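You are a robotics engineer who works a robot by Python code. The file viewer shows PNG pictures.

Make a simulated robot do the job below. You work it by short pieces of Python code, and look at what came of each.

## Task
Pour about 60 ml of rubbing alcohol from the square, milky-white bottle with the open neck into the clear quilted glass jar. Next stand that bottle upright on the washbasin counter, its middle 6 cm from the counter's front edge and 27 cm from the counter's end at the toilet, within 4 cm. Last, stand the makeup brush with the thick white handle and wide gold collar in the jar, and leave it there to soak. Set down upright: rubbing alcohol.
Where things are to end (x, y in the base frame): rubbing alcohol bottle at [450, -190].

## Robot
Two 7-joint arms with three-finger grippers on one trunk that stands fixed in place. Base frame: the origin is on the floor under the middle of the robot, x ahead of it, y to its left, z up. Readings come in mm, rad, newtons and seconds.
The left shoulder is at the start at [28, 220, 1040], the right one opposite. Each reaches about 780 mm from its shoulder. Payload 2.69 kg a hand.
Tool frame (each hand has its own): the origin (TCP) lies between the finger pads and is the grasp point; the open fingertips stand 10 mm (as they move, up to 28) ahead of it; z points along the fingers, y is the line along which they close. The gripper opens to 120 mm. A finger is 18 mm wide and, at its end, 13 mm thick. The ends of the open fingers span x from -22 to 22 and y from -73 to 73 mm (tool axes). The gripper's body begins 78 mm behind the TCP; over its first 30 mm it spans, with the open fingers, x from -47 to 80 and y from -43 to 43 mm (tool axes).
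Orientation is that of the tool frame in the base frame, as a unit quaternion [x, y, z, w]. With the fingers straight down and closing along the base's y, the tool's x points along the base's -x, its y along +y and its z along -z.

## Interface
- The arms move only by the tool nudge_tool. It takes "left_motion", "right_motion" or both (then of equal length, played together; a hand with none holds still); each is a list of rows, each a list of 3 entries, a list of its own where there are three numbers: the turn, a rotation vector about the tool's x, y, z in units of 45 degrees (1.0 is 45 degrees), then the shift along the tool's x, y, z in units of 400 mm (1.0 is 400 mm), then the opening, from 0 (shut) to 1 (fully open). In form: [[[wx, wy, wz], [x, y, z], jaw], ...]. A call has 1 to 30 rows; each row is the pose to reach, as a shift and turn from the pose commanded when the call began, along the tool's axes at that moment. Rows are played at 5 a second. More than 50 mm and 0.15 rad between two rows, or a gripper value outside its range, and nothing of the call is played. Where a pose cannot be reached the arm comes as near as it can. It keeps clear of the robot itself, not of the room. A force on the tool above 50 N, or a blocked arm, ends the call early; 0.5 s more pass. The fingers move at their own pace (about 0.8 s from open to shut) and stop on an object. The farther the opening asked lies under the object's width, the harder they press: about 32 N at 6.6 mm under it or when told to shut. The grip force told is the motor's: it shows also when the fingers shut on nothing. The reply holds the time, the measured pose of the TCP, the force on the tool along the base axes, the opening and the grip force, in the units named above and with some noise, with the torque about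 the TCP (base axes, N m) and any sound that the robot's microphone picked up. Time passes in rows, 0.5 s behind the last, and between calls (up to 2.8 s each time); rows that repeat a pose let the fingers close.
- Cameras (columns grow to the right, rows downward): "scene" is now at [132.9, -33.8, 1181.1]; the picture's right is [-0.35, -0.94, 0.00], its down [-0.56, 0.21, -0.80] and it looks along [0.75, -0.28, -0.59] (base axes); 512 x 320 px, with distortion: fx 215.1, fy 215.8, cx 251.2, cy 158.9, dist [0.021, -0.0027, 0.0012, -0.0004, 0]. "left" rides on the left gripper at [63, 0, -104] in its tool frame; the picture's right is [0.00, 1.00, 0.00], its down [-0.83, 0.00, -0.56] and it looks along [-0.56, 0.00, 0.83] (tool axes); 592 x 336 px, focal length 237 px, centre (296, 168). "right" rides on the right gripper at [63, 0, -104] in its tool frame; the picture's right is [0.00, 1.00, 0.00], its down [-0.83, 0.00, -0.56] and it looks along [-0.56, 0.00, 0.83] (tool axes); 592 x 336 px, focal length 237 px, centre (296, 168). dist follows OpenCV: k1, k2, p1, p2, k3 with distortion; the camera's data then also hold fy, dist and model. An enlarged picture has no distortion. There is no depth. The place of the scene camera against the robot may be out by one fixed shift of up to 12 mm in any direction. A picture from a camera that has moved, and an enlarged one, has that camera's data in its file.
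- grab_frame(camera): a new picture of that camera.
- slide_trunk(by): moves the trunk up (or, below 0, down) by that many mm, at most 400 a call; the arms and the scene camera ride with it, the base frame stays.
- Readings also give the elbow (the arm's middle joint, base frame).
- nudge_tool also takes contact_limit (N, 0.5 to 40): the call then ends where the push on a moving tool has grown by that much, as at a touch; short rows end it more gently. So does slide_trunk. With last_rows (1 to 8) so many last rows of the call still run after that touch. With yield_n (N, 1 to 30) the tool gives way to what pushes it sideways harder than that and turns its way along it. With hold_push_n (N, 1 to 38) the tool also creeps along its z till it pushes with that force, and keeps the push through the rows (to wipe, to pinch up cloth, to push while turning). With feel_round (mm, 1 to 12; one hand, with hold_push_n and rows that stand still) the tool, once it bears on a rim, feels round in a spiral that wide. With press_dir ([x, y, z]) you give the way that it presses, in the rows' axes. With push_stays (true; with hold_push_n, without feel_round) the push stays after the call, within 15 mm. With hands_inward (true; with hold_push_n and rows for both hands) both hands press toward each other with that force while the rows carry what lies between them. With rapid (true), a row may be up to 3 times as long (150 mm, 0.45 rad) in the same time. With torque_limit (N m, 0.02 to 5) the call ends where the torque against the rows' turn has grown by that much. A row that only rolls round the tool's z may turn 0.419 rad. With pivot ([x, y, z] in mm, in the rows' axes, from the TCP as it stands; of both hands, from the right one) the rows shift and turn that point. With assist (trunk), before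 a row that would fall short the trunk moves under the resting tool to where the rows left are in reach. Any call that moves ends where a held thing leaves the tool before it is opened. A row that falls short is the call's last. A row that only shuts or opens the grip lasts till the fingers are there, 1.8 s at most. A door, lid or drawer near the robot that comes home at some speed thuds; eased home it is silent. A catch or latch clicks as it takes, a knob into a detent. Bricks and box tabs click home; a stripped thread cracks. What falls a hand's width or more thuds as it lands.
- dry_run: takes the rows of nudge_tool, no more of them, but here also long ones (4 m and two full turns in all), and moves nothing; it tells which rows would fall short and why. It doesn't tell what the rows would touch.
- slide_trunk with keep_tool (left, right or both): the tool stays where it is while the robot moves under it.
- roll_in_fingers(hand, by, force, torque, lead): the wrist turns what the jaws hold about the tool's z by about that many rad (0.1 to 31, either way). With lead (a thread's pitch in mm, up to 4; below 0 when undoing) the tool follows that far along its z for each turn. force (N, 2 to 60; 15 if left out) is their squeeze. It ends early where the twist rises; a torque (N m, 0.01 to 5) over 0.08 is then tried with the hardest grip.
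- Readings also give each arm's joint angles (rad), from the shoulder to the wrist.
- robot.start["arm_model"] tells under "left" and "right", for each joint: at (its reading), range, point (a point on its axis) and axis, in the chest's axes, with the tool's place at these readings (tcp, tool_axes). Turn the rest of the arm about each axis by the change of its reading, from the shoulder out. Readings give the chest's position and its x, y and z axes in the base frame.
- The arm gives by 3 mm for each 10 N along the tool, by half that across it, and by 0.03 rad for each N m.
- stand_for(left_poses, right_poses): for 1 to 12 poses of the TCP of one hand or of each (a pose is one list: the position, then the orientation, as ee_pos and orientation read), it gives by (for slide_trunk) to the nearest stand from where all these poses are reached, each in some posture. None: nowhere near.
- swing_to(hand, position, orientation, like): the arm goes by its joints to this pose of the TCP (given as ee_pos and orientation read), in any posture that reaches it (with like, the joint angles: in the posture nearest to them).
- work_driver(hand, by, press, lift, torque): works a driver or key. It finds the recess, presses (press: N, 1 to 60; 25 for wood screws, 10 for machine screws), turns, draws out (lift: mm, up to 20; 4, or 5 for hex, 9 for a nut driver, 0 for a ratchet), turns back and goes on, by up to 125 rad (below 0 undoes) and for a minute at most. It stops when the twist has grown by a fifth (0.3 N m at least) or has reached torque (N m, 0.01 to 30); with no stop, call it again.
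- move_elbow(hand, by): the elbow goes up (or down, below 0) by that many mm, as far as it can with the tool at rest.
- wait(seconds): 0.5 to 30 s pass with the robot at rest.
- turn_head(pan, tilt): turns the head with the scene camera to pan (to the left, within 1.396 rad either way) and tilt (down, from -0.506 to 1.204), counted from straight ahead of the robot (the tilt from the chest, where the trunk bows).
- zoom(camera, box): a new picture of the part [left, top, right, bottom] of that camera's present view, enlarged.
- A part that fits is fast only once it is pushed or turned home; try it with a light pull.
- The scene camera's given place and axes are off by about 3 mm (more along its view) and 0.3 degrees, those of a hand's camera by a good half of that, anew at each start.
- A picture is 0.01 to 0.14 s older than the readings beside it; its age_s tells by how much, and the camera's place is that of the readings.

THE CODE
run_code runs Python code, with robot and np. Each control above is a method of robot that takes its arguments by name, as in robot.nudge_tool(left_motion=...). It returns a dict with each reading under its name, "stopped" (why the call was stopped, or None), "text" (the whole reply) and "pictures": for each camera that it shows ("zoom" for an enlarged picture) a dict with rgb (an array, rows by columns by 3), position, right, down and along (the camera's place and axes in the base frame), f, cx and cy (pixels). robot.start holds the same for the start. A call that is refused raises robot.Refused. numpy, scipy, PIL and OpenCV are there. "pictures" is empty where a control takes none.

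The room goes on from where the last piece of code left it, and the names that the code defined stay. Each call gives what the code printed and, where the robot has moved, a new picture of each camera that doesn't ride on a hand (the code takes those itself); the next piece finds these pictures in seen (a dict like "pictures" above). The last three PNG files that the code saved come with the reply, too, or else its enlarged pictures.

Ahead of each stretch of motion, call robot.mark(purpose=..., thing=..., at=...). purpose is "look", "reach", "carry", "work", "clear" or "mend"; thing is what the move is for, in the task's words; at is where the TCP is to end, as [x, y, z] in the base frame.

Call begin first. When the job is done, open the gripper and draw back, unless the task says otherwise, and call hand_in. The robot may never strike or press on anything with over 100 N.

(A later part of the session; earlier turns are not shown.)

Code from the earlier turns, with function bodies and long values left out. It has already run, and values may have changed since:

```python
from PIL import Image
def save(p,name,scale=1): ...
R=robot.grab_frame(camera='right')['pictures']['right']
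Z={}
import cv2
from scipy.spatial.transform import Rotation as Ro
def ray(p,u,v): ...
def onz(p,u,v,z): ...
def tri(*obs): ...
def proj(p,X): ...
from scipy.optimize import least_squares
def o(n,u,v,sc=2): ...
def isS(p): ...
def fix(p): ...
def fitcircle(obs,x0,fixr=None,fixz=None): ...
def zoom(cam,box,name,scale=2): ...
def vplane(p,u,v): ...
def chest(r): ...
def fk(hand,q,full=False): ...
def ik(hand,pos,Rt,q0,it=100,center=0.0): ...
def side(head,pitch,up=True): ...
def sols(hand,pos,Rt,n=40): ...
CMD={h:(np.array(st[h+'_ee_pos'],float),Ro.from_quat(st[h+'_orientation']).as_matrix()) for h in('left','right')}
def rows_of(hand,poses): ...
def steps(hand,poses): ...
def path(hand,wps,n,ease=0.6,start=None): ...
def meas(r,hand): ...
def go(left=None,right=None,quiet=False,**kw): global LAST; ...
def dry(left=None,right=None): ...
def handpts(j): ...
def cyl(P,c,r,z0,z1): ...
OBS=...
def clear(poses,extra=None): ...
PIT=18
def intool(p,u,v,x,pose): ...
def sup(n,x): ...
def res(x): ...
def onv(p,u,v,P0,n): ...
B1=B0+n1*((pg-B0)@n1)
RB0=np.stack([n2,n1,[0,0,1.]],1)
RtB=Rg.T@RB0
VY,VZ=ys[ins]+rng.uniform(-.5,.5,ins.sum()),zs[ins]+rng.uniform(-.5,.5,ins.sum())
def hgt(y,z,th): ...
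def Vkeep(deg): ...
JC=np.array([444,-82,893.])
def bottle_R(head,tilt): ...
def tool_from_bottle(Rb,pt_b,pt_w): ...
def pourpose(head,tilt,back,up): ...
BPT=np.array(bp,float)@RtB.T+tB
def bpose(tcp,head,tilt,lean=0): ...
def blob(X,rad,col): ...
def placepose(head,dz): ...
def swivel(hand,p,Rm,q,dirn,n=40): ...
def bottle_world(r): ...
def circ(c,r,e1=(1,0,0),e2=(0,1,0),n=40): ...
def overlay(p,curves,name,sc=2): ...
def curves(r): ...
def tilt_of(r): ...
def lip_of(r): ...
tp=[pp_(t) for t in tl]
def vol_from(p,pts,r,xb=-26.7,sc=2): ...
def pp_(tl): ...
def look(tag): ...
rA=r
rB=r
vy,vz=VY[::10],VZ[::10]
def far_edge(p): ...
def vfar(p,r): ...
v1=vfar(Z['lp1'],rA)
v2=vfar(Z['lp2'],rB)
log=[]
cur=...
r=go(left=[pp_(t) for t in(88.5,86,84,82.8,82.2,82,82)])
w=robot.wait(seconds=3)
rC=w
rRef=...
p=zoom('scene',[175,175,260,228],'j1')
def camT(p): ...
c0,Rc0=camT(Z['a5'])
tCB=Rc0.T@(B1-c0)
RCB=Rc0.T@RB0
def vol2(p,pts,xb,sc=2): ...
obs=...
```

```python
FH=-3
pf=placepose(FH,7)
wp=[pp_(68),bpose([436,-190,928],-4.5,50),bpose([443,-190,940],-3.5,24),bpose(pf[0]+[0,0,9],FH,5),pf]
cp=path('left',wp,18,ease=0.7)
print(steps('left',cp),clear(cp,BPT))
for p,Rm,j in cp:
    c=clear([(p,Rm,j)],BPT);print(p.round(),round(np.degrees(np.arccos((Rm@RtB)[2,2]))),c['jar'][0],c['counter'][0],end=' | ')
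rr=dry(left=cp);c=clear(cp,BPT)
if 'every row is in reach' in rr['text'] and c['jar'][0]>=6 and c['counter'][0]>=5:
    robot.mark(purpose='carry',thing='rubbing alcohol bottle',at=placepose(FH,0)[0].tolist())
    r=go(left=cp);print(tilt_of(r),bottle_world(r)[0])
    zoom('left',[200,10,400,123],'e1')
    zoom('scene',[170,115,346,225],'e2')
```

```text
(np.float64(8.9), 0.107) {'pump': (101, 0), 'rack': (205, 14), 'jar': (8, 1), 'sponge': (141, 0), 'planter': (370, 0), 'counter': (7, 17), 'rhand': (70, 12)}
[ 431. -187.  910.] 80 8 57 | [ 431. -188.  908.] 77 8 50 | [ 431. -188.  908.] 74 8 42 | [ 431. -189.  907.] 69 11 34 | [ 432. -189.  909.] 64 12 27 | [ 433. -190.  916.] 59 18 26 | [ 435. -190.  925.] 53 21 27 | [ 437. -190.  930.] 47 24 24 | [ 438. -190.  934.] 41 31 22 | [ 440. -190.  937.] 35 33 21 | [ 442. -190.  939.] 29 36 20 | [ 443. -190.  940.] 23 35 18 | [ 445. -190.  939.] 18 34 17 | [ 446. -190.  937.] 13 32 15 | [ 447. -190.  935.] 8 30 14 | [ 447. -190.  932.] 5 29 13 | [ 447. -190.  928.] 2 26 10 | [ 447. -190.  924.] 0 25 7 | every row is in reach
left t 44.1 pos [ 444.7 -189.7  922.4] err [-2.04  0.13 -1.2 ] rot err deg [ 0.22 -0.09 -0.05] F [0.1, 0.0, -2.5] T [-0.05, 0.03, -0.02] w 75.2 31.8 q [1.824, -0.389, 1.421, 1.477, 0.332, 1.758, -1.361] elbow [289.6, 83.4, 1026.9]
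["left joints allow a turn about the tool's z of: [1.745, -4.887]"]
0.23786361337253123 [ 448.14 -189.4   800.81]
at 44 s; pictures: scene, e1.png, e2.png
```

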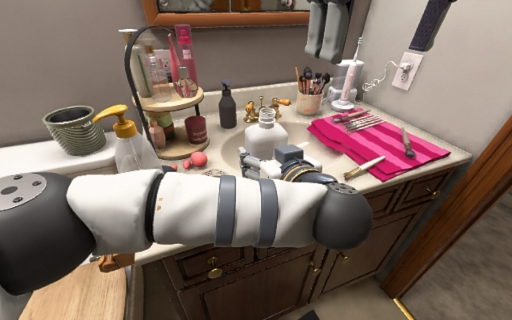

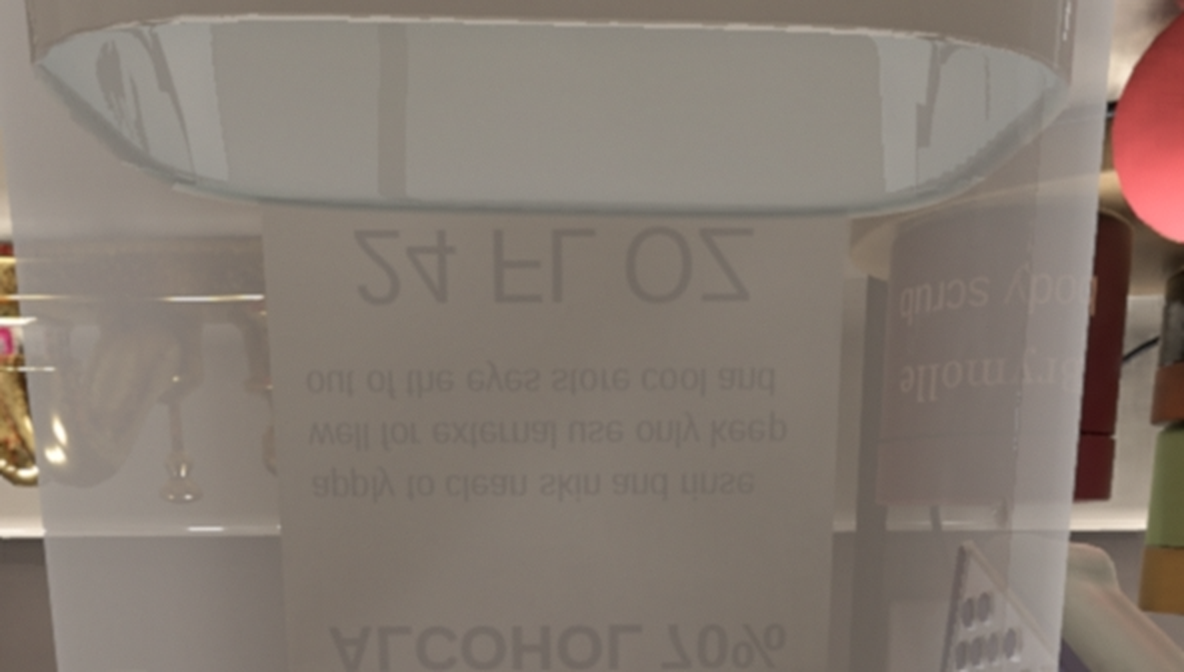

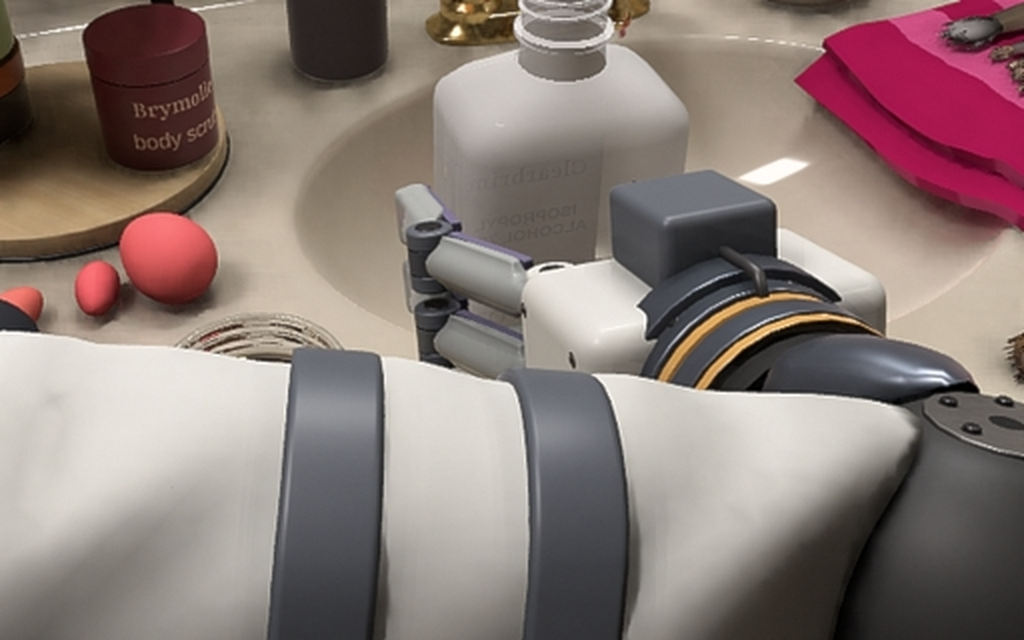

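```python
def lev(p,u,v,xb):
    c,Rc=camT(p);b=c+Rc@tCB;Rb=Rc@RCB;P=onv(p,(u+.5)/2-.5,(v+.5)/2-.5,b+Rb[:,0]*xb,Rb[:,0]);return (Rb.T@(P-b))[2]
a=[lev(Z['a5'],560,260,-26.7),lev(Z['a5'],560,365,26.7)];b=[lev(Z['e1'],560,24,-26.7),lev(Z['e1'],560,212,26.7)]
print(a,b,(np.mean(a)-np.mean(b)),(np.mean(a)-np.mean(b))*3.625)
for q in[(524,282),(600,295),(650,325),(680,380)]: print('sink',onz(R,q[0]/2,q[1]/2,795))
for q in[(0,365),(70,410),(130,480),(152,560)]: print('sink',onz(*o('r1',*q),795))
```

```text
[np.float64(76.32685118837755), np.float64(76.40955149015458)] [np.float64(63.4330566112667), np.float64(62.68339280119889)] 13.309976633033273 48.248665294745614
sink [ 487.21 -324.41  795.  ]
sink [ 502.53 -243.38  795.  ]
sink [ 540.68 -186.54  795.  ]
sink [ 619.94 -144.23  795.  ]
sink [ 522.59 -220.18  795.  ]
sink [ 545.33 -188.67  795.  ]
sink [ 583.1  -158.74  795.  ]
sink [ 630.18 -143.69  795.  ]
at 44 s; pictures: none, as the robot has not moved
```

```python
w=robot.wait(seconds=2);print(w['time'],[l for l in w['text'].split('\n') if 'mean' in l]);LAST=w
zoom('left',[200,0,400,113],'e3')
zoom('right',[350,100,430,160],'j3')
```

```text
46.1 ['left_mean force: [0.05, -0.11, -2.18]', 'right_mean force: [-0.09, -0.02, 0.13]']
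at 46 s; pictures: scene, e3.png, j3.png
```

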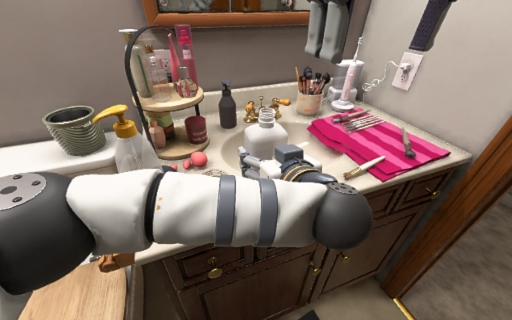

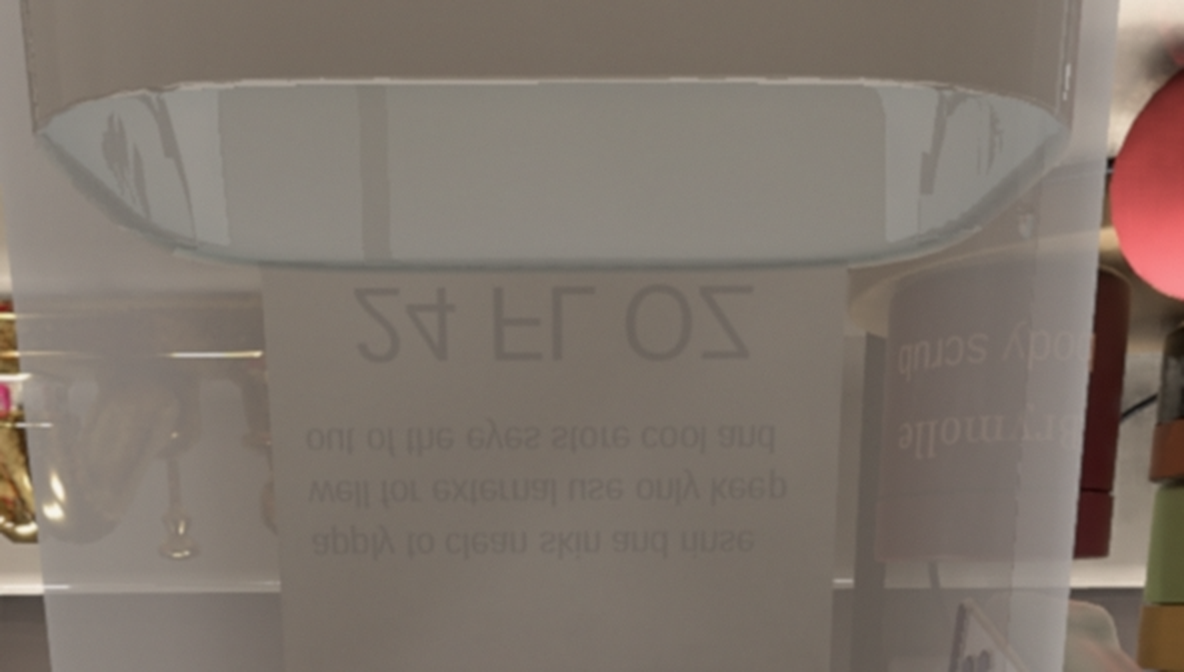

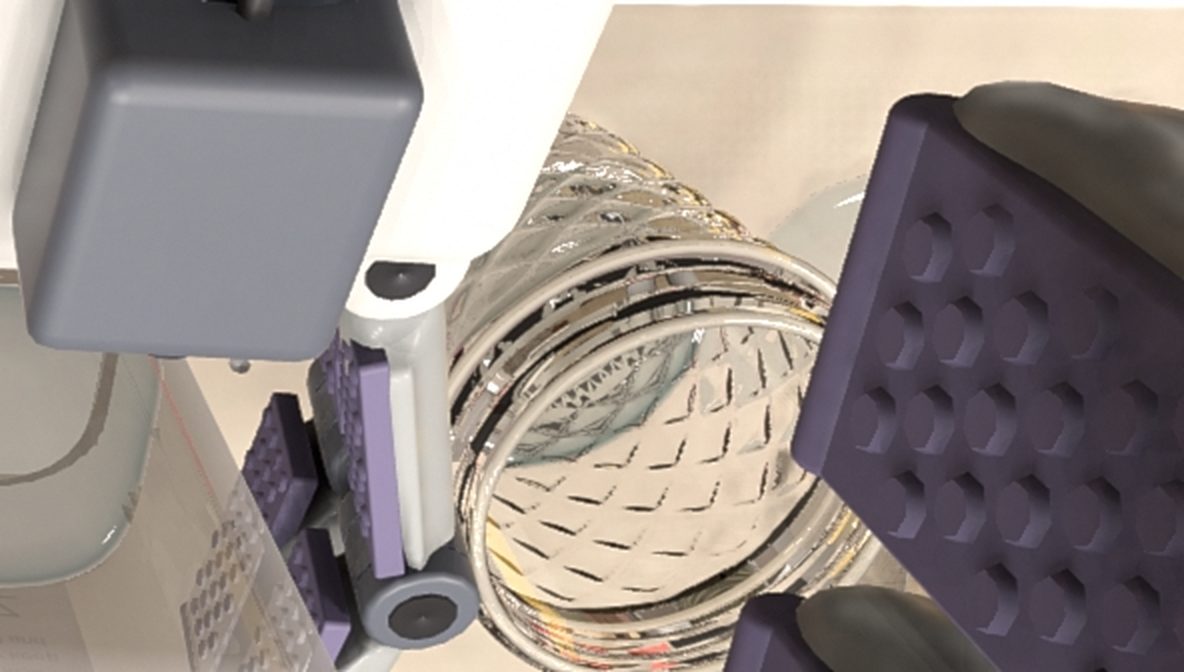

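```python
def onlev(p,u,v,zb,ref=None):
    c,Rc=camT(ref or p);b=c+Rc@tCB;Rb=Rc@RCB;P=onv(p,(u+.5)/2-.5,(v+.5)/2-.5,b+Rb[:,2]*zb,Rb[:,2]);return (Rb.T@(P-b))[:2]
ol=[(36,133),(80,105),(150,89),(300,80),(560,79),(850,80),(960,86),(1030,105),(1066,130),(1020,185),(960,238),(900,260),(840,267),(560,269),(270,267),(190,256),(130,232),(70,180)]
for zb in(62.5,63,63.5):
    P=np.array([onlev(Z['e3'],*q,zb) for q in ol]);print(zb,P.min(0),P.max(0),cv2.contourArea(P.astype(np.float32)))
print(P.T)
print([lev(Z['e3'],560,80,-26.7),lev(Z['e3'],560,268,26.7)])
p=zoom('right',[300,115,400,180],'j4')
c,Rc=camT(Z['e3']);b=c+Rc@tCB;Rb=Rc@RCB
def rr_(a,bb,r,z):
    pts=[]
    for sx,sy,a0 in((1,1,0),(-1,1,90),(-1,-1,180),(1,-1,270)):
        for t in np.radians(a0+np.arange(0,91,15)): pts.append((sx*(bb-r)+r*np.cos(t),sy*(a-r)+r*np.sin(t),z))
    return np.array(pts+pts[:1])@Rb.T+b
overlay(p,[(rr_(35.3,26.7,13,63),(255,0,0))],'j4o.png')
overlay(Z['e3'],[(rr_(35.3,26.7,13,63),(255,0,0))],'e3o.png')
```

```text
62.5 [-24.24 -36.83] [27.26 36.1 ] 3476.224625381304
63 [-25.84 -36.21] [24.83 35.53] 3363.871246715862
63.5 [-27.43 -35.59] [22.39 34.96] 3253.3637284452134
[[-17.9  -23.27 -26.04 -27.43 -27.38 -26.98 -25.86 -22.4  -17.48  -4.67  11.34  19.4   22.1   22.39  21.02  16.57   7.98  -7.15]
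 [-33.95 -29.23 -24.07 -14.75   0.68  17.96  24.81  30.12  34.05  34.96  34.74  31.41  26.43   0.3  -26.56 -32.81 -35.59 -35.41]]
[np.float64(63.33702751919024), np.float64(62.526025132343925)]
at 46 s; pictures: j4.png, j4o.png, e3o.png
```

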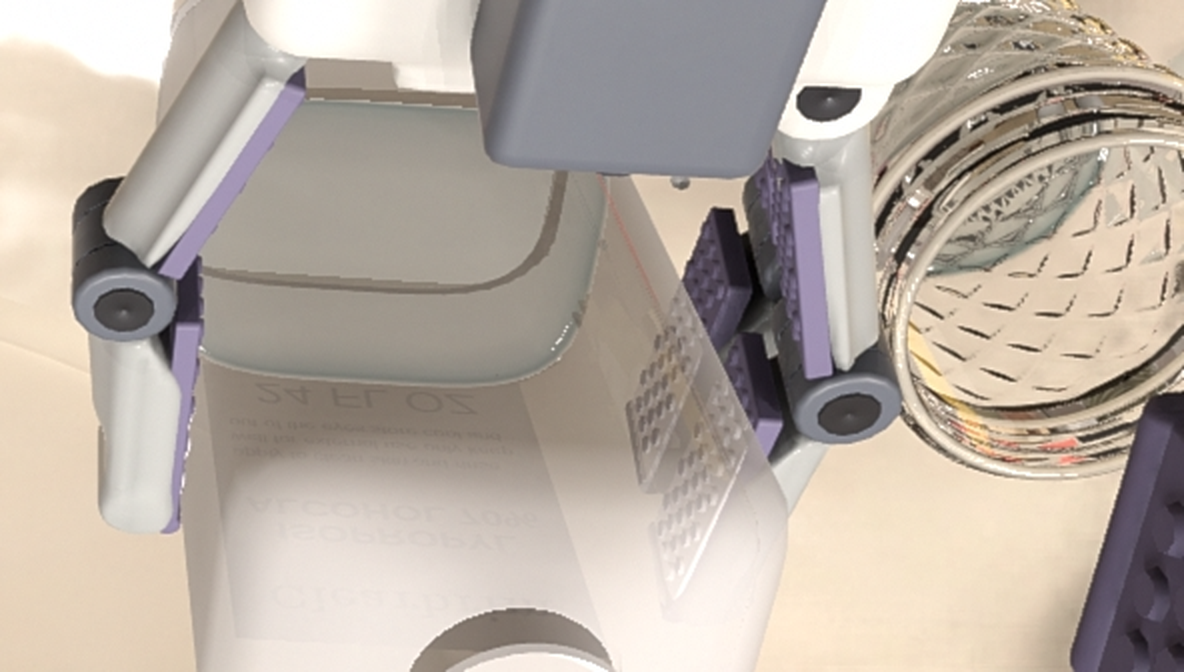

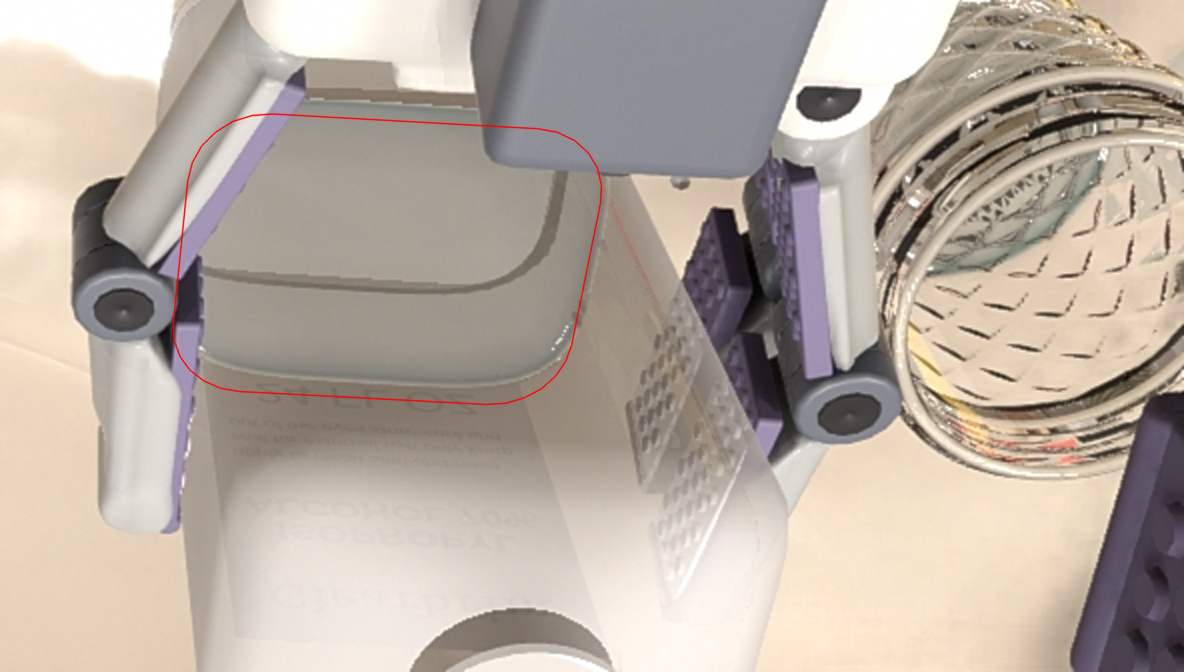

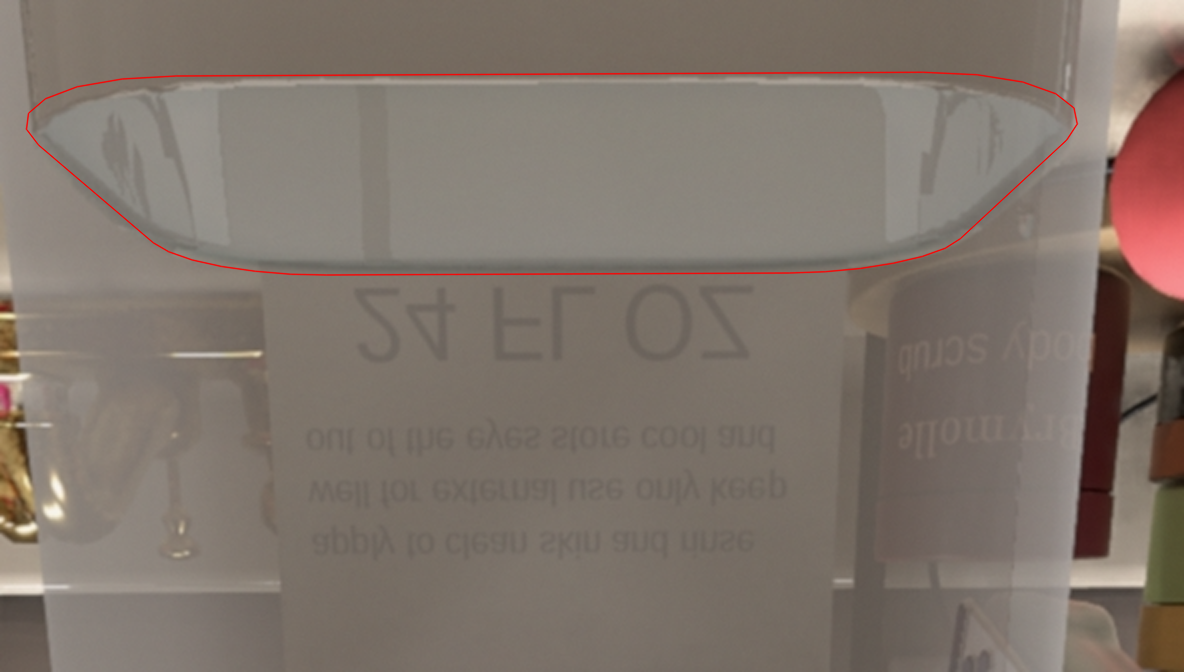

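```python
wp=[bpose(pf[0]+[0,0,9],FH,5),bpose([443,-190,940],-3.5,24),bpose([436,-190,928],-4.5,50),pp_(68),pp_(80),pp_(86)]
cp=path('left',wp,20,ease=0.75)
cp+=[pp_(t) for t in(87,88,89,89.8,90.5,91,91.4,91.6,91.6,91.6)]
print(steps('left',cp),clear(cp,BPT));rr=dry(left=cp);c=clear(cp,BPT)
if 'every row is in reach' in rr['text'] and c['jar'][0]>=6 and c['counter'][0]>=5:
    robot.mark(purpose='work',thing='rubbing alcohol bottle',at=pp_(91.6)[0].tolist())
    r=go(left=cp);print(tilt_of(r),lip_of(r))
    ims=[]
    for k in range(4):
        w=robot.wait(seconds=1.0)
        p=robot.zoom(camera='left',box=[250,90,420,186])['pictures']['zoom'];Z['lr%d'%k]=p
        a=robot.zoom(camera='scene',box=[180,145,308,225])['pictures']['zoom'];ims.append(a['rgb'])
        v,tt=vol2(p,far_edge(p),26.7,1);print(w['time'],v,tt)
        if np.median(v)<=190.5 and np.ptp(v)<8: break
    r=go(left=[pp_(t) for t in(90,87.5,85,83.3,82.4,82,82)]);print('tilt',tilt_of(r),'lip',lip_of(r))
    w=robot.wait(seconds=3);print([l for l in w['text'].split('\n') if 'mean' in l]);LAST=w
    while len(ims)<4: ims.append(ims[0]*0)
    Image.fromarray(np.vstack([np.hstack(ims[:2]),np.hstack(ims[2:])])).save('seq.png')
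    zoom('left',[250,90,420,186],'lp5');zoom('right',[350,100,430,160],'j5')
```

```text
(np.float64(8.9), 0.103) {'pump': (97, 25), 'rack': (205, 0), 'jar': (8, 16), 'sponge': (137, 24), 'planter': (367, 23), 'counter': (9, 0), 'rhand': (70, 4)}
every row is in reach
left t 52.1 pos [ 430.7 -183.9  923.7] err [-1.08  0.42 -0.29] rot err deg [ 0.18  0.13 -0.08] F [-0.4, -0.6, -2.2] T [0.06, 0.0, 0.01] w 75.2 30.9 q [1.375, -0.087, 1.527, 1.796, -0.466, 1.464, -0.082] elbow [284.7, 167.6, 906.1]
["left joints allow a turn about the tool's z of: [2.618, -1.745]"]
91.42824823181928 [-1.5  -5.52 15.27]
53.1 [184.4 183.  182.5] 91.4
left t 54.6 pos [ 430.8 -186.5  911.1] err [-0.73  0.57 -0.22] rot err deg [-0.12 -0.09 -0.12] F [0.6, 0.5, -1.3] T [0.09, 0.03, 0.0] w 75.2 31.0 q [1.415, -0.098, 1.494, 1.782, -0.393, 1.485, -0.197] elbow [287.1, 163.1, 914.1]
["left joints allow a turn about the tool's z of: [2.443, -1.745]"]
tilt 82.11371960961206 lip [-1.18 -6.92 18.59]
['left_mean force: [-0.13, 0.2, -1.98]', 'right_mean force: [0.09, 0.05, -0.1]']
at 58 s; pictures: scene, seq.png, lp5.png, j5.png
```

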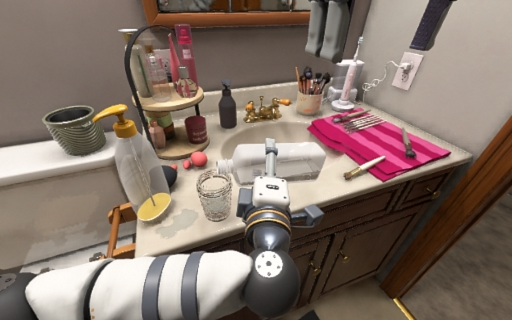

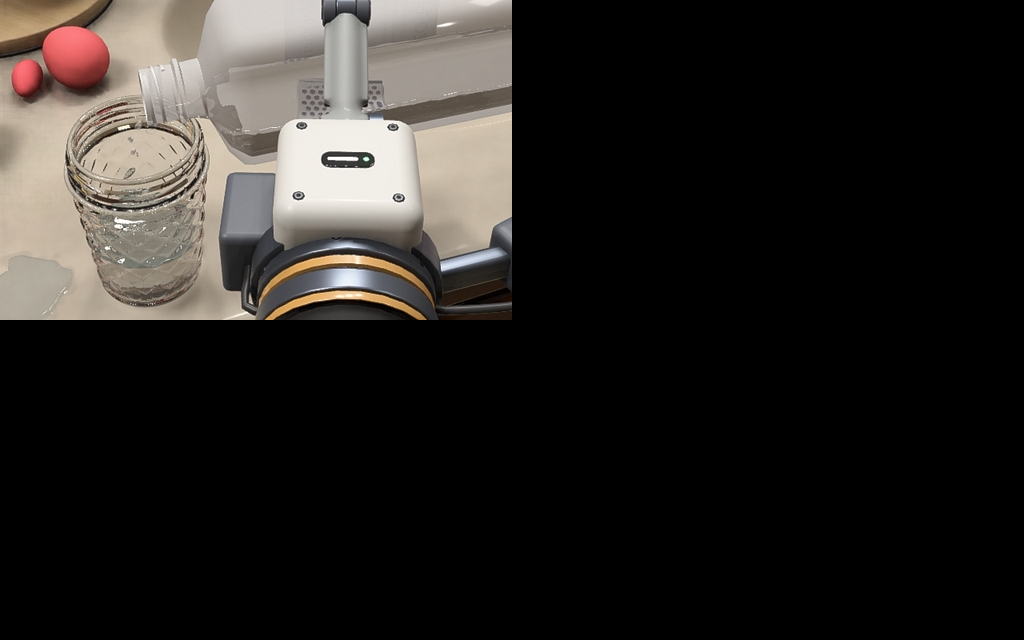

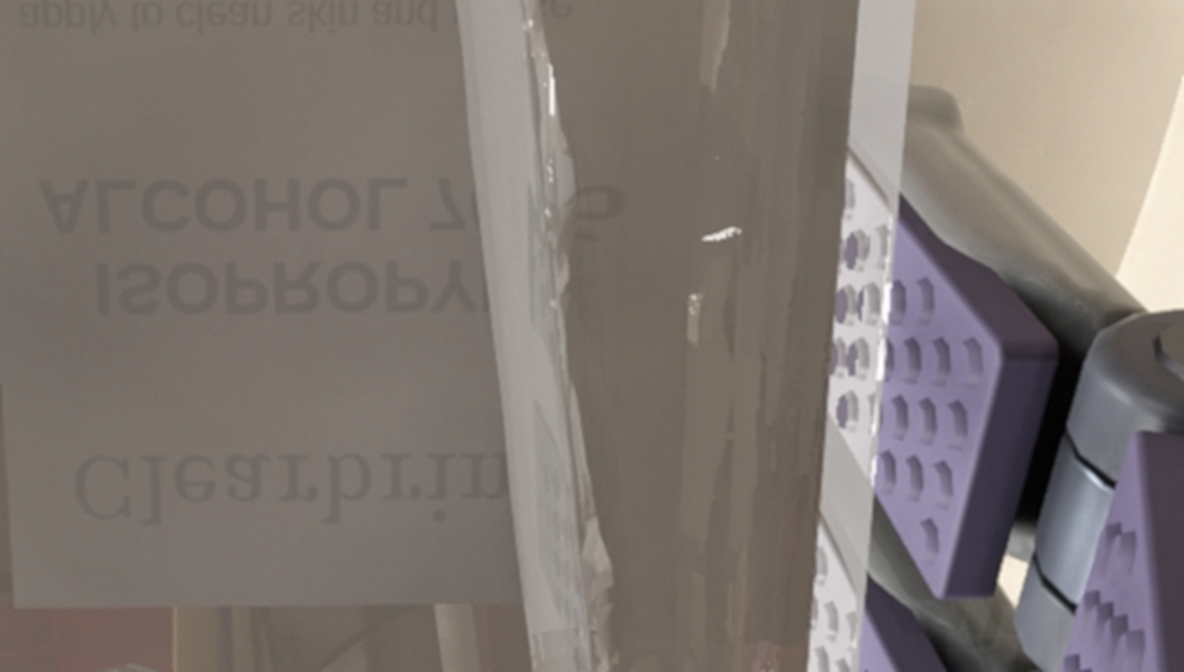

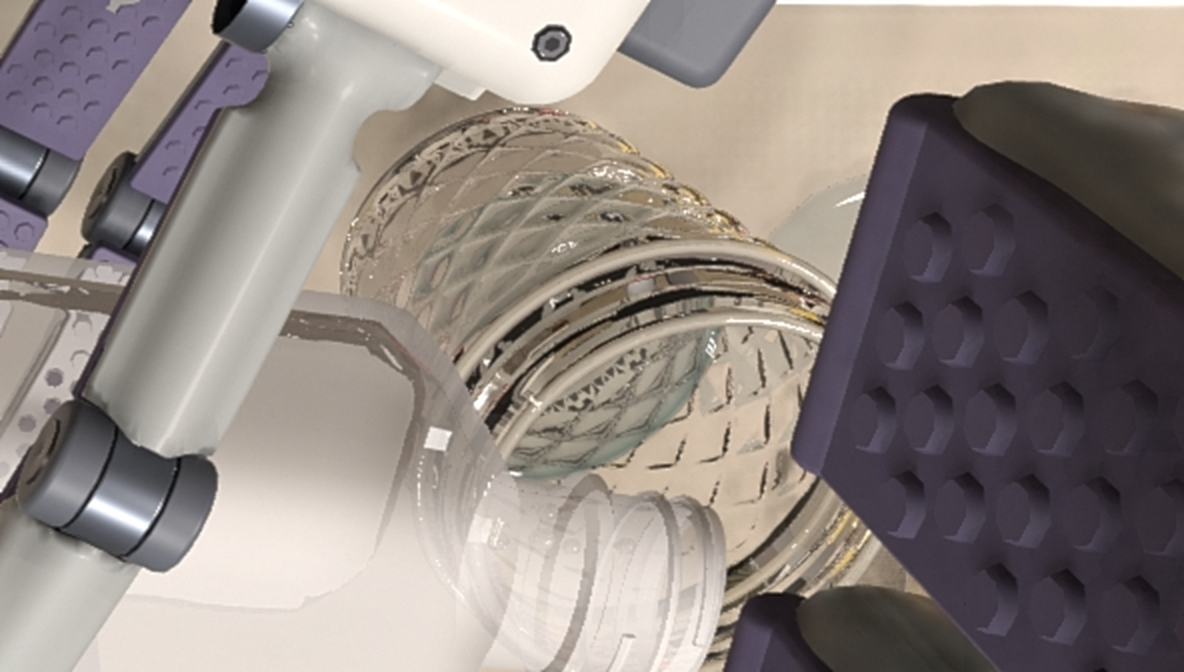

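```python
print('now far',vol2(Z['lp5'],[(461,20),(479,200),(507,450),(530,640)],26.7),'near',vol2(Z['lp5'],[(545,20),(572,200),(590,450),(612,640)],-26.7))
print('auto',vol2(Z['lp5'],far_edge(Z['lp5']),26.7,1),vol2(Z['lp4'],far_edge(Z['lp4']),26.7,1))
p=zoom('scene',[175,175,260,228],'j6')
overlay(p,[(circ([443.5,-82,z],27.5),c) for z,c in((830,(0,150,0)),(835,(255,0,0)))],'j6o.png')
def zfor(obs,r,c=(440.9,-82)):
    f=least_squares(lambda x:[np.hypot(*(onz(p,u,v,x[0])[:2]-c))-r for p,u,v in obs],[830]);return f.x
print(zfor([o('j2',*q) for q in[(520,462),(570,455),(620,430),(665,395),(692,360)]],26.7),zfor([o('j5',*q) for q in[(530,476),(590,467),(635,444),(680,410),(713,360)]],26.9))
```

```text
now far (array([192.8, 194.7, 194.8, 193.3]), np.float64(82.21)) near (array([190.1, 185.1, 188.7, 186.8]), np.float64(82.21))
auto (array([136.4, 192.9, 195.8]), np.float64(82.21)) (array([202.9, 201.4, 203.7]), np.float64(82.13))
[831.57] [837.18]
at 58 s; pictures: j6.png, j6o.png
```

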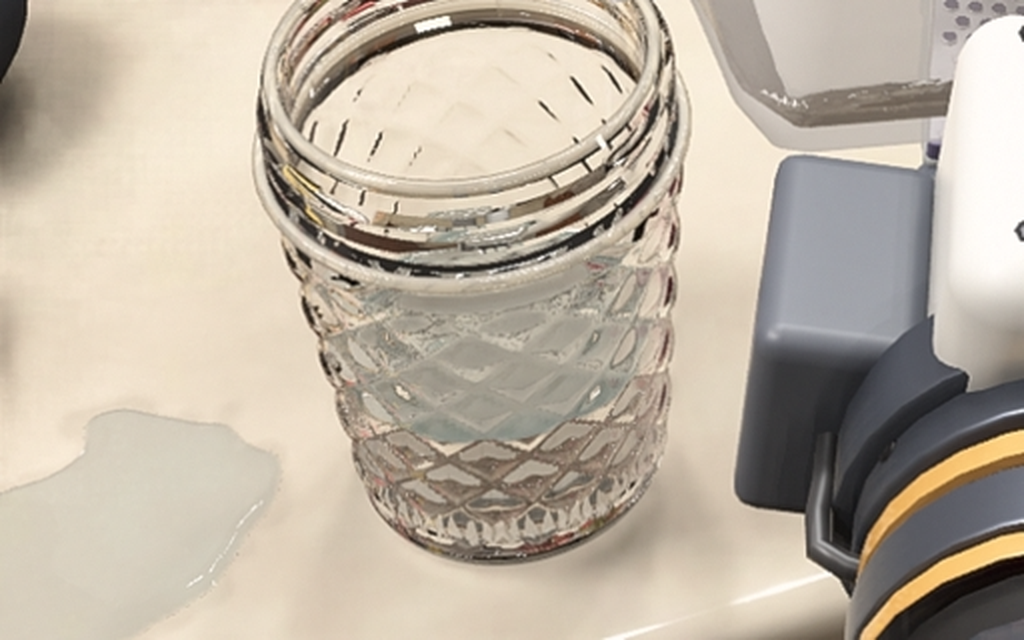

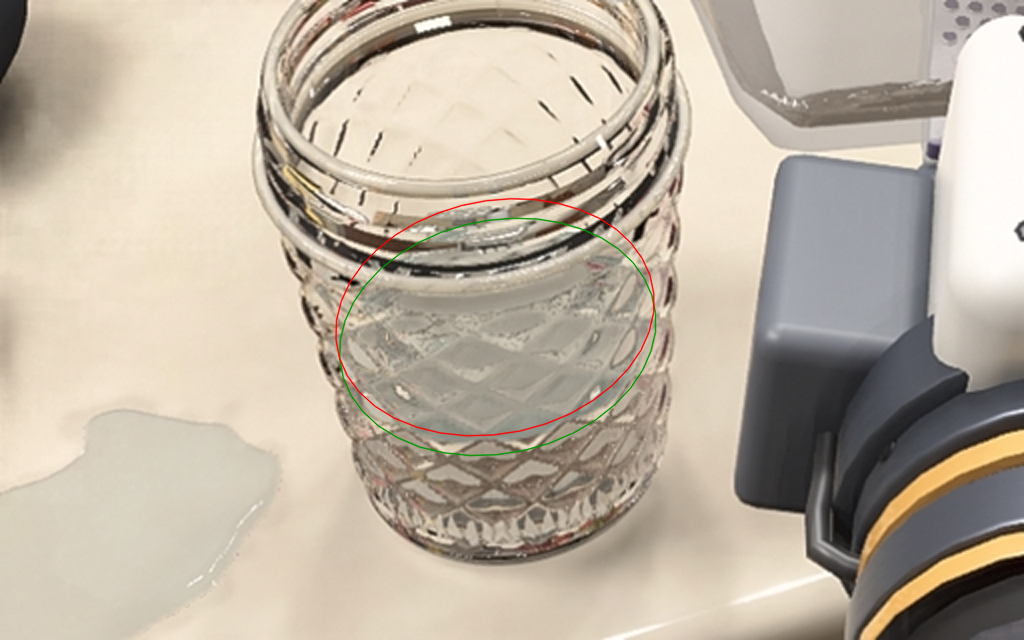

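```python
pf=placepose(FH,5)
wp=[pp_(68),bpose([436,-190,928],-4.5,50),bpose([443,-190,940],-3.5,24),bpose(pf[0]+[0,0,10],FH,5),pf]
cp=path('left',wp,18,ease=0.7);print(steps('left',cp),clear(cp,BPT))
robot.mark(purpose='carry',thing='rubbing alcohol bottle',at=placepose(FH,0)[0].tolist())
r=go(left=cp)
r=go(left=[placepose(FH,z) for z in(3,1.5,0.3,-0.7,-1.2,-1.2)],contact_limit=5);print(tilt_of(r),bottle_world(r)[0])
zoom('left',[200,0,400,113],'e4')
```

```text
(np.float64(8.9), 0.107) {'pump': (101, 0), 'rack': (205, 14), 'jar': (8, 1), 'sponge': (141, 0), 'planter': (370, 0), 'counter': (5, 17), 'rhand': (70, 12)}
left t 61.9 pos [ 446.6 -189.4  922. ] err [-0.14  0.43  0.4 ] rot err deg [ 0.07  0.08 -0.03] F [0.3, 0.4, -2.1] T [0.0, 0.01, 0.03] w 75.2 30.8 q [1.836, -0.386, 1.417, 1.477, 0.346, 1.751, -1.353] elbow [286.6, 86.6, 1029.3]
["left joints allow a turn about the tool's z of: [1.745, -4.887]"]
left t 63.8 pos [ 447.8 -189.3  917. ] err [1.06 0.53 1.6 ] rot err deg [ 0.13  0.07 -0.12] F [-0.3, -0.9, 1.2] T [0.09, 0.01, 0.04] w 75.2 31.1 q [1.829, -0.391, 1.403, 1.471, 0.34, 1.747, -1.346] elbow [286.0, 83.8, 1029.7]
STOPPED stopped in row 6 (left hand): the force on the tool changed by as much as was asked; the commanded pose now lies on the row's line, as far along as the tool got
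["left joints allow a turn about the tool's z of: [1.745, -4.887]", "stopped in row 6 (left hand): the force on the tool changed by as much as was asked; the commanded pose now lies on the row's line, as far along as the tool got"]
0.15218382437473704 [ 450.9 -189.2  795.4]
at 64 s; pictures: scene, e4.png
```

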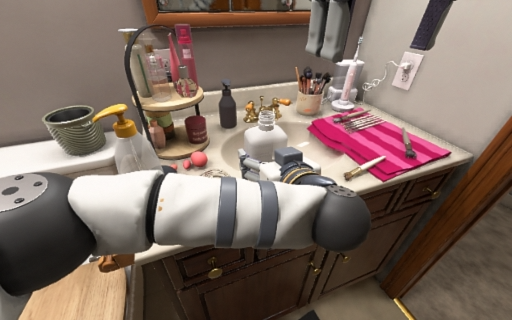

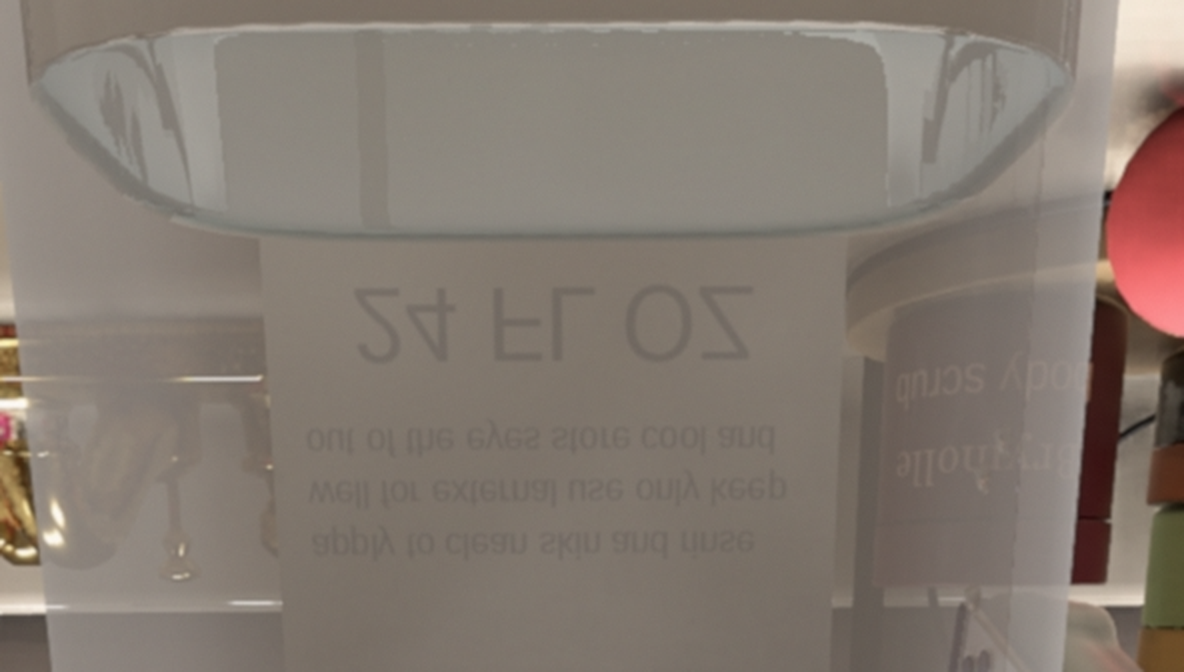

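```python
b=[lev(Z['e4'],560,25,-26.3),lev(Z['e4'],560,236,26.3)];a=[lev(Z['a5'],560,260,-26.3),lev(Z['a5'],560,365,26.3)]
print(a,b,(np.mean(a)-np.mean(b))*np.array([3.5,3.63]))
OBS['bottle']=lambda P:(lambda d:np.where(P[:,2]<975,d,np.maximum(cyl(P,(451,-189),16,795,1015),np.minimum(d,0)+P[:,2]-990)))(np.hypot(np.maximum(abs(P[:,0]-451)-15,0),np.maximum(abs(P[:,1]+189)-25,0))-13)
p0,R0=CMD['left'];JO=91/120
opn=[(p0,R0,80/120),(p0,R0,JO),(p0,R0,JO),(p0,R0,JO)]
wp=[(p0+[-35,2,18],R0,JO),(p0+[-66,12,38],side(-12,PIT,False),JO),([372,-110,985],side(-32,20,False),JO),([345,40,1010],side(-45,24,False),JO),([335,170,1010],side(-35,28,False),JO)]
ret=path('left',wp,18,ease=0.8,start=(p0,R0,JO))
print(steps('left',opn+ret),clear(opn+ret))
q=np.array(LAST['left_joint angles'])
for i,(p,Rm,j) in enumerate(ret):
    q,e=ik('left',p,Rm,q);P=fk('left',q,True)[2];c=clear([(p,Rm,j)])
    print(i,p.round(),q,P[3].round(),P[5].round(),{k:v[0] for k,v in c.items() if v[0]<40})
rr=dry(left=opn+ret)
```

```text
[np.float64(76.25628577108041), np.float64(76.4545835641162)] [np.float64(60.33499414001231), np.float64(59.83180068540248)] [56.95 59.07]
(np.float64(38.5), 0.118) {'pump': (51, 14), 'rack': (199, 1), 'jar': (11, 3), 'sponge': (151, 3), 'planter': (332, 18), 'counter': (93, 3), 'rhand': (77, 9), 'bottle': (1, 0)}
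0 [ 439. -189.  921.] [ 1.84 -0.39  1.41  1.49  0.35  1.77 -1.34] [ 287.   83. 1029.] [ 230. -178.  989.] {'jar': 13, 'bottle': 6}
1 [ 426. -188.  928.] [ 1.81 -0.4   1.46  1.53  0.31  1.84 -1.38] [ 285.   82. 1023.] [ 216. -178.  996.] {'jar': 14, 'bottle': 6}
2 [ 409. -187.  937.] [ 1.82 -0.4   1.48  1.6   0.32  1.89 -1.38] [ 286.   82. 1027.] [ 200. -173. 1005.] {'jar': 19, 'bottle': 7}
3 [ 389. -182.  949.] [ 1.84 -0.35  1.5   1.75  0.33  1.91 -1.39] [ 292.   94. 1034.] [ 182. -152. 1017.] {'jar': 31, 'bottle': 11}
4 [ 380. -173.  959.] [ 1.87 -0.25  1.52  1.91  0.34  1.87 -1.42] [ 303.  120. 1041.] [ 177. -119. 1028.] {'jar': 39, 'bottle': 18}
5 [ 377. -155.  970.] [ 1.89 -0.12  1.55  2.07  0.36  1.78 -1.46] [ 314.  158. 1048.] [ 182.  -78. 1040.] {'bottle': 34}
6 [ 374. -130.  979.] [ 1.91  0.04  1.59  2.22  0.39  1.68 -1.52] [ 320.  204. 1054.] [ 190.  -33. 1052.] {}
7 [ 371. -102.  987.] [ 1.92  0.21  1.63  2.35  0.44  1.55 -1.59] [ 318.  255. 1058.] [ 198.   12. 1063.] {}
8 [364. -69. 995.] [ 1.93  0.4   1.67  2.46  0.52  1.42 -1.67] [ 306.  309. 1062.] [ 204.   59. 1075.] {}
9 [ 357.  -32. 1003.] [ 2.02  0.61  1.66  2.51  0.64  1.22 -1.72] [ 279.  365. 1082.] [ 217.  102. 1089.] {}
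10 [ 350.    5. 1008.] [ 2.2   0.83  1.54  2.51  0.76  0.98 -1.76] [ 233.  417. 1112.] [ 233.  147. 1106.] {}
11 [ 345.   40. 1010.] [ 2.39  1.02  1.38  2.51  0.89  0.8  -1.87] [ 184.  454. 1124.] [ 240.  189. 1118.] {}
12 [ 342.   72. 1010.] [ 2.52  1.17  1.27  2.51  1.03  0.72 -2.02] [ 144.  478. 1119.] [ 240.  225. 1125.] {}
13 [ 339.  101. 1010.] [ 2.57  1.3   1.24  2.51  1.19  0.73 -2.19] [ 112.  494. 1101.] [ 235.  255. 1130.] {}
14 [ 337.  126. 1010.] [ 2.57  1.42  1.28  2.51  1.3   0.78 -2.33] [  88.  504. 1080.] [ 228.  279. 1132.] {}
15 [ 336.  146. 1010.] [ 2.54  1.5   1.33  2.51  1.39  0.82 -2.43] [  69.  509. 1065.] [ 221.  297. 1134.] {}
16 [ 335.  161. 1010.] [ 2.52  1.56  1.37  2.51  1.44  0.85 -2.49] [  55.  512. 1054.] [ 216.  310. 1134.] {}
17 [ 335.  170. 1010.] [ 2.51  1.6   1.39  2.51  1.47  0.87 -2.53] [  48.  513. 1048.] [ 213.  316. 1134.] {}
left hand would fall short: row 14, 15, 16, 17, 18, 19, 20, 21, 22 (row 14: joint 4 at its end (1 is at the shoulder); short by 21.0 mm and 0.035 rad; the last pose is in reach with the trunk moved by -150.0 mm; with assist the robot looks for a place from which the rows are in reach)
at 64 s; pictures: scene
```

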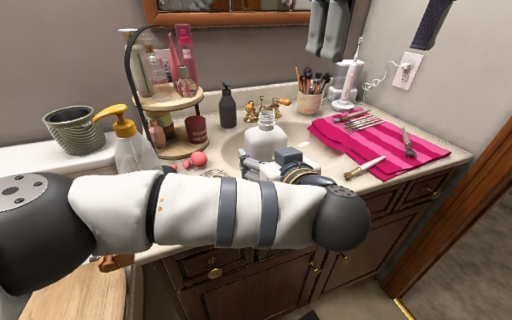

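```python
wp=[(p0+[-35,2,18],R0,JO),(p0+[-64,12,40],side(-12,PIT+2,False),JO),([378,-110,1000],side(-30,30,False),JO),([372,10,1050],side(-42,48,False),JO),([370,130,1075],side(-45,60,False),JO)]
ret=path('left',wp,18,ease=0.8,start=(p0,R0,JO))
print(steps('left',opn+ret),clear(opn+ret))
q=np.array(LAST['left_joint angles'])
for i,(p,Rm,j) in enumerate(ret):
    q,e=ik('left',p,Rm,q);P=fk('left',q,True)[2];c=clear([(p,Rm,j)])
    if i%2: print(i,p.round(),q,P[3].round(),P[5].round(),{k:v[0] for k,v in c.items() if v[0]<40})
rr=dry(left=opn+ret);c=clear(opn+ret)
if 'every row is in reach' in rr['text'] and c['pump'][0]>25 and c['rhand'][0]>25 and steps('left',opn+ret)[1]<0.15:
    robot.mark(purpose='clear',thing='rubbing alcohol bottle',at=[370,130,1075])
    r=go(left=opn+ret)
    zoom('scene',[120,100,376,260],'f1')
    L6=robot.grab_frame(camera='left')['pictures']['left'];save(L6,'l_6.png',2)
```

```text
(np.float64(35.7), 0.111) {'pump': (31, 16), 'rack': (199, 1), 'jar': (11, 3), 'sponge': (151, 3), 'planter': (314, 21), 'counter': (93, 3), 'rhand': (59, 10), 'bottle': (1, 0)}
1 [ 427. -189.  927.] [ 1.8  -0.4   1.45  1.53  0.31  1.83 -1.38] [ 285.   82. 1023.] [ 217. -178.  995.] {'jar': 14, 'bottle': 6}
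3 [ 393. -183.  947.] [ 1.84 -0.36  1.51  1.71  0.34  1.91 -1.39] [ 291.   92. 1033.] [ 186. -157. 1018.] {'jar': 29, 'bottle': 10}
5 [ 381. -161.  972.] [ 1.88 -0.16  1.62  1.99  0.43  1.8  -1.51] [ 311.  147. 1047.] [ 189.  -94. 1057.] {'bottle': 29}
7 [ 378. -114.  998.] [ 1.9   0.1   1.79  2.18  0.67  1.66 -1.7 ] [ 320.  223. 1059.] [ 211.  -20. 1106.] {}
9 [ 375.  -55. 1027.] [ 1.94  0.34  2.    2.23  1.07  1.57 -1.97] [ 310.  293. 1075.] [ 238.   49. 1165.] {}
11 [ 372.   10. 1050.] [ 1.98  0.52  2.15  2.17  1.43  1.59 -2.24] [ 289.  346. 1086.] [ 262.  109. 1214.] {'pump': 35}
13 [ 371.   66. 1064.] [ 1.99  0.65  2.23  2.1   1.63  1.67 -2.42] [ 270.  379. 1090.] [ 277.  155. 1242.] {'pump': 35}
15 [ 370.  108. 1072.] [ 2.    0.73  2.27  2.05  1.73  1.75 -2.54] [ 254.  400. 1091.] [ 287.  190. 1259.] {}
17 [ 370.  130. 1075.] [ 2.01  0.77  2.28  2.01  1.78  1.79 -2.6 ] [ 246.  409. 1091.] [ 292.  208. 1266.] {}
every row is in reach
left t 69.6 pos [ 366.9  128.4 1074.9] err [-3.1 -1.6 -0.1] rot err deg [-0.07 -0.06  0.2 ] F [0.6, 0.0, 0.3] T [-0.02, 0.04, -0.02] w 91.0 0.0 q [2.135, 0.852, 2.089, 2.035, 1.841, 1.653, -2.625] elbow [223.8, 422.2, 1116.9]
["left joints allow a turn about the tool's z of: [0.349, -5.76]"]
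at 70 s; pictures: scene, f1.png, l_6.png
```

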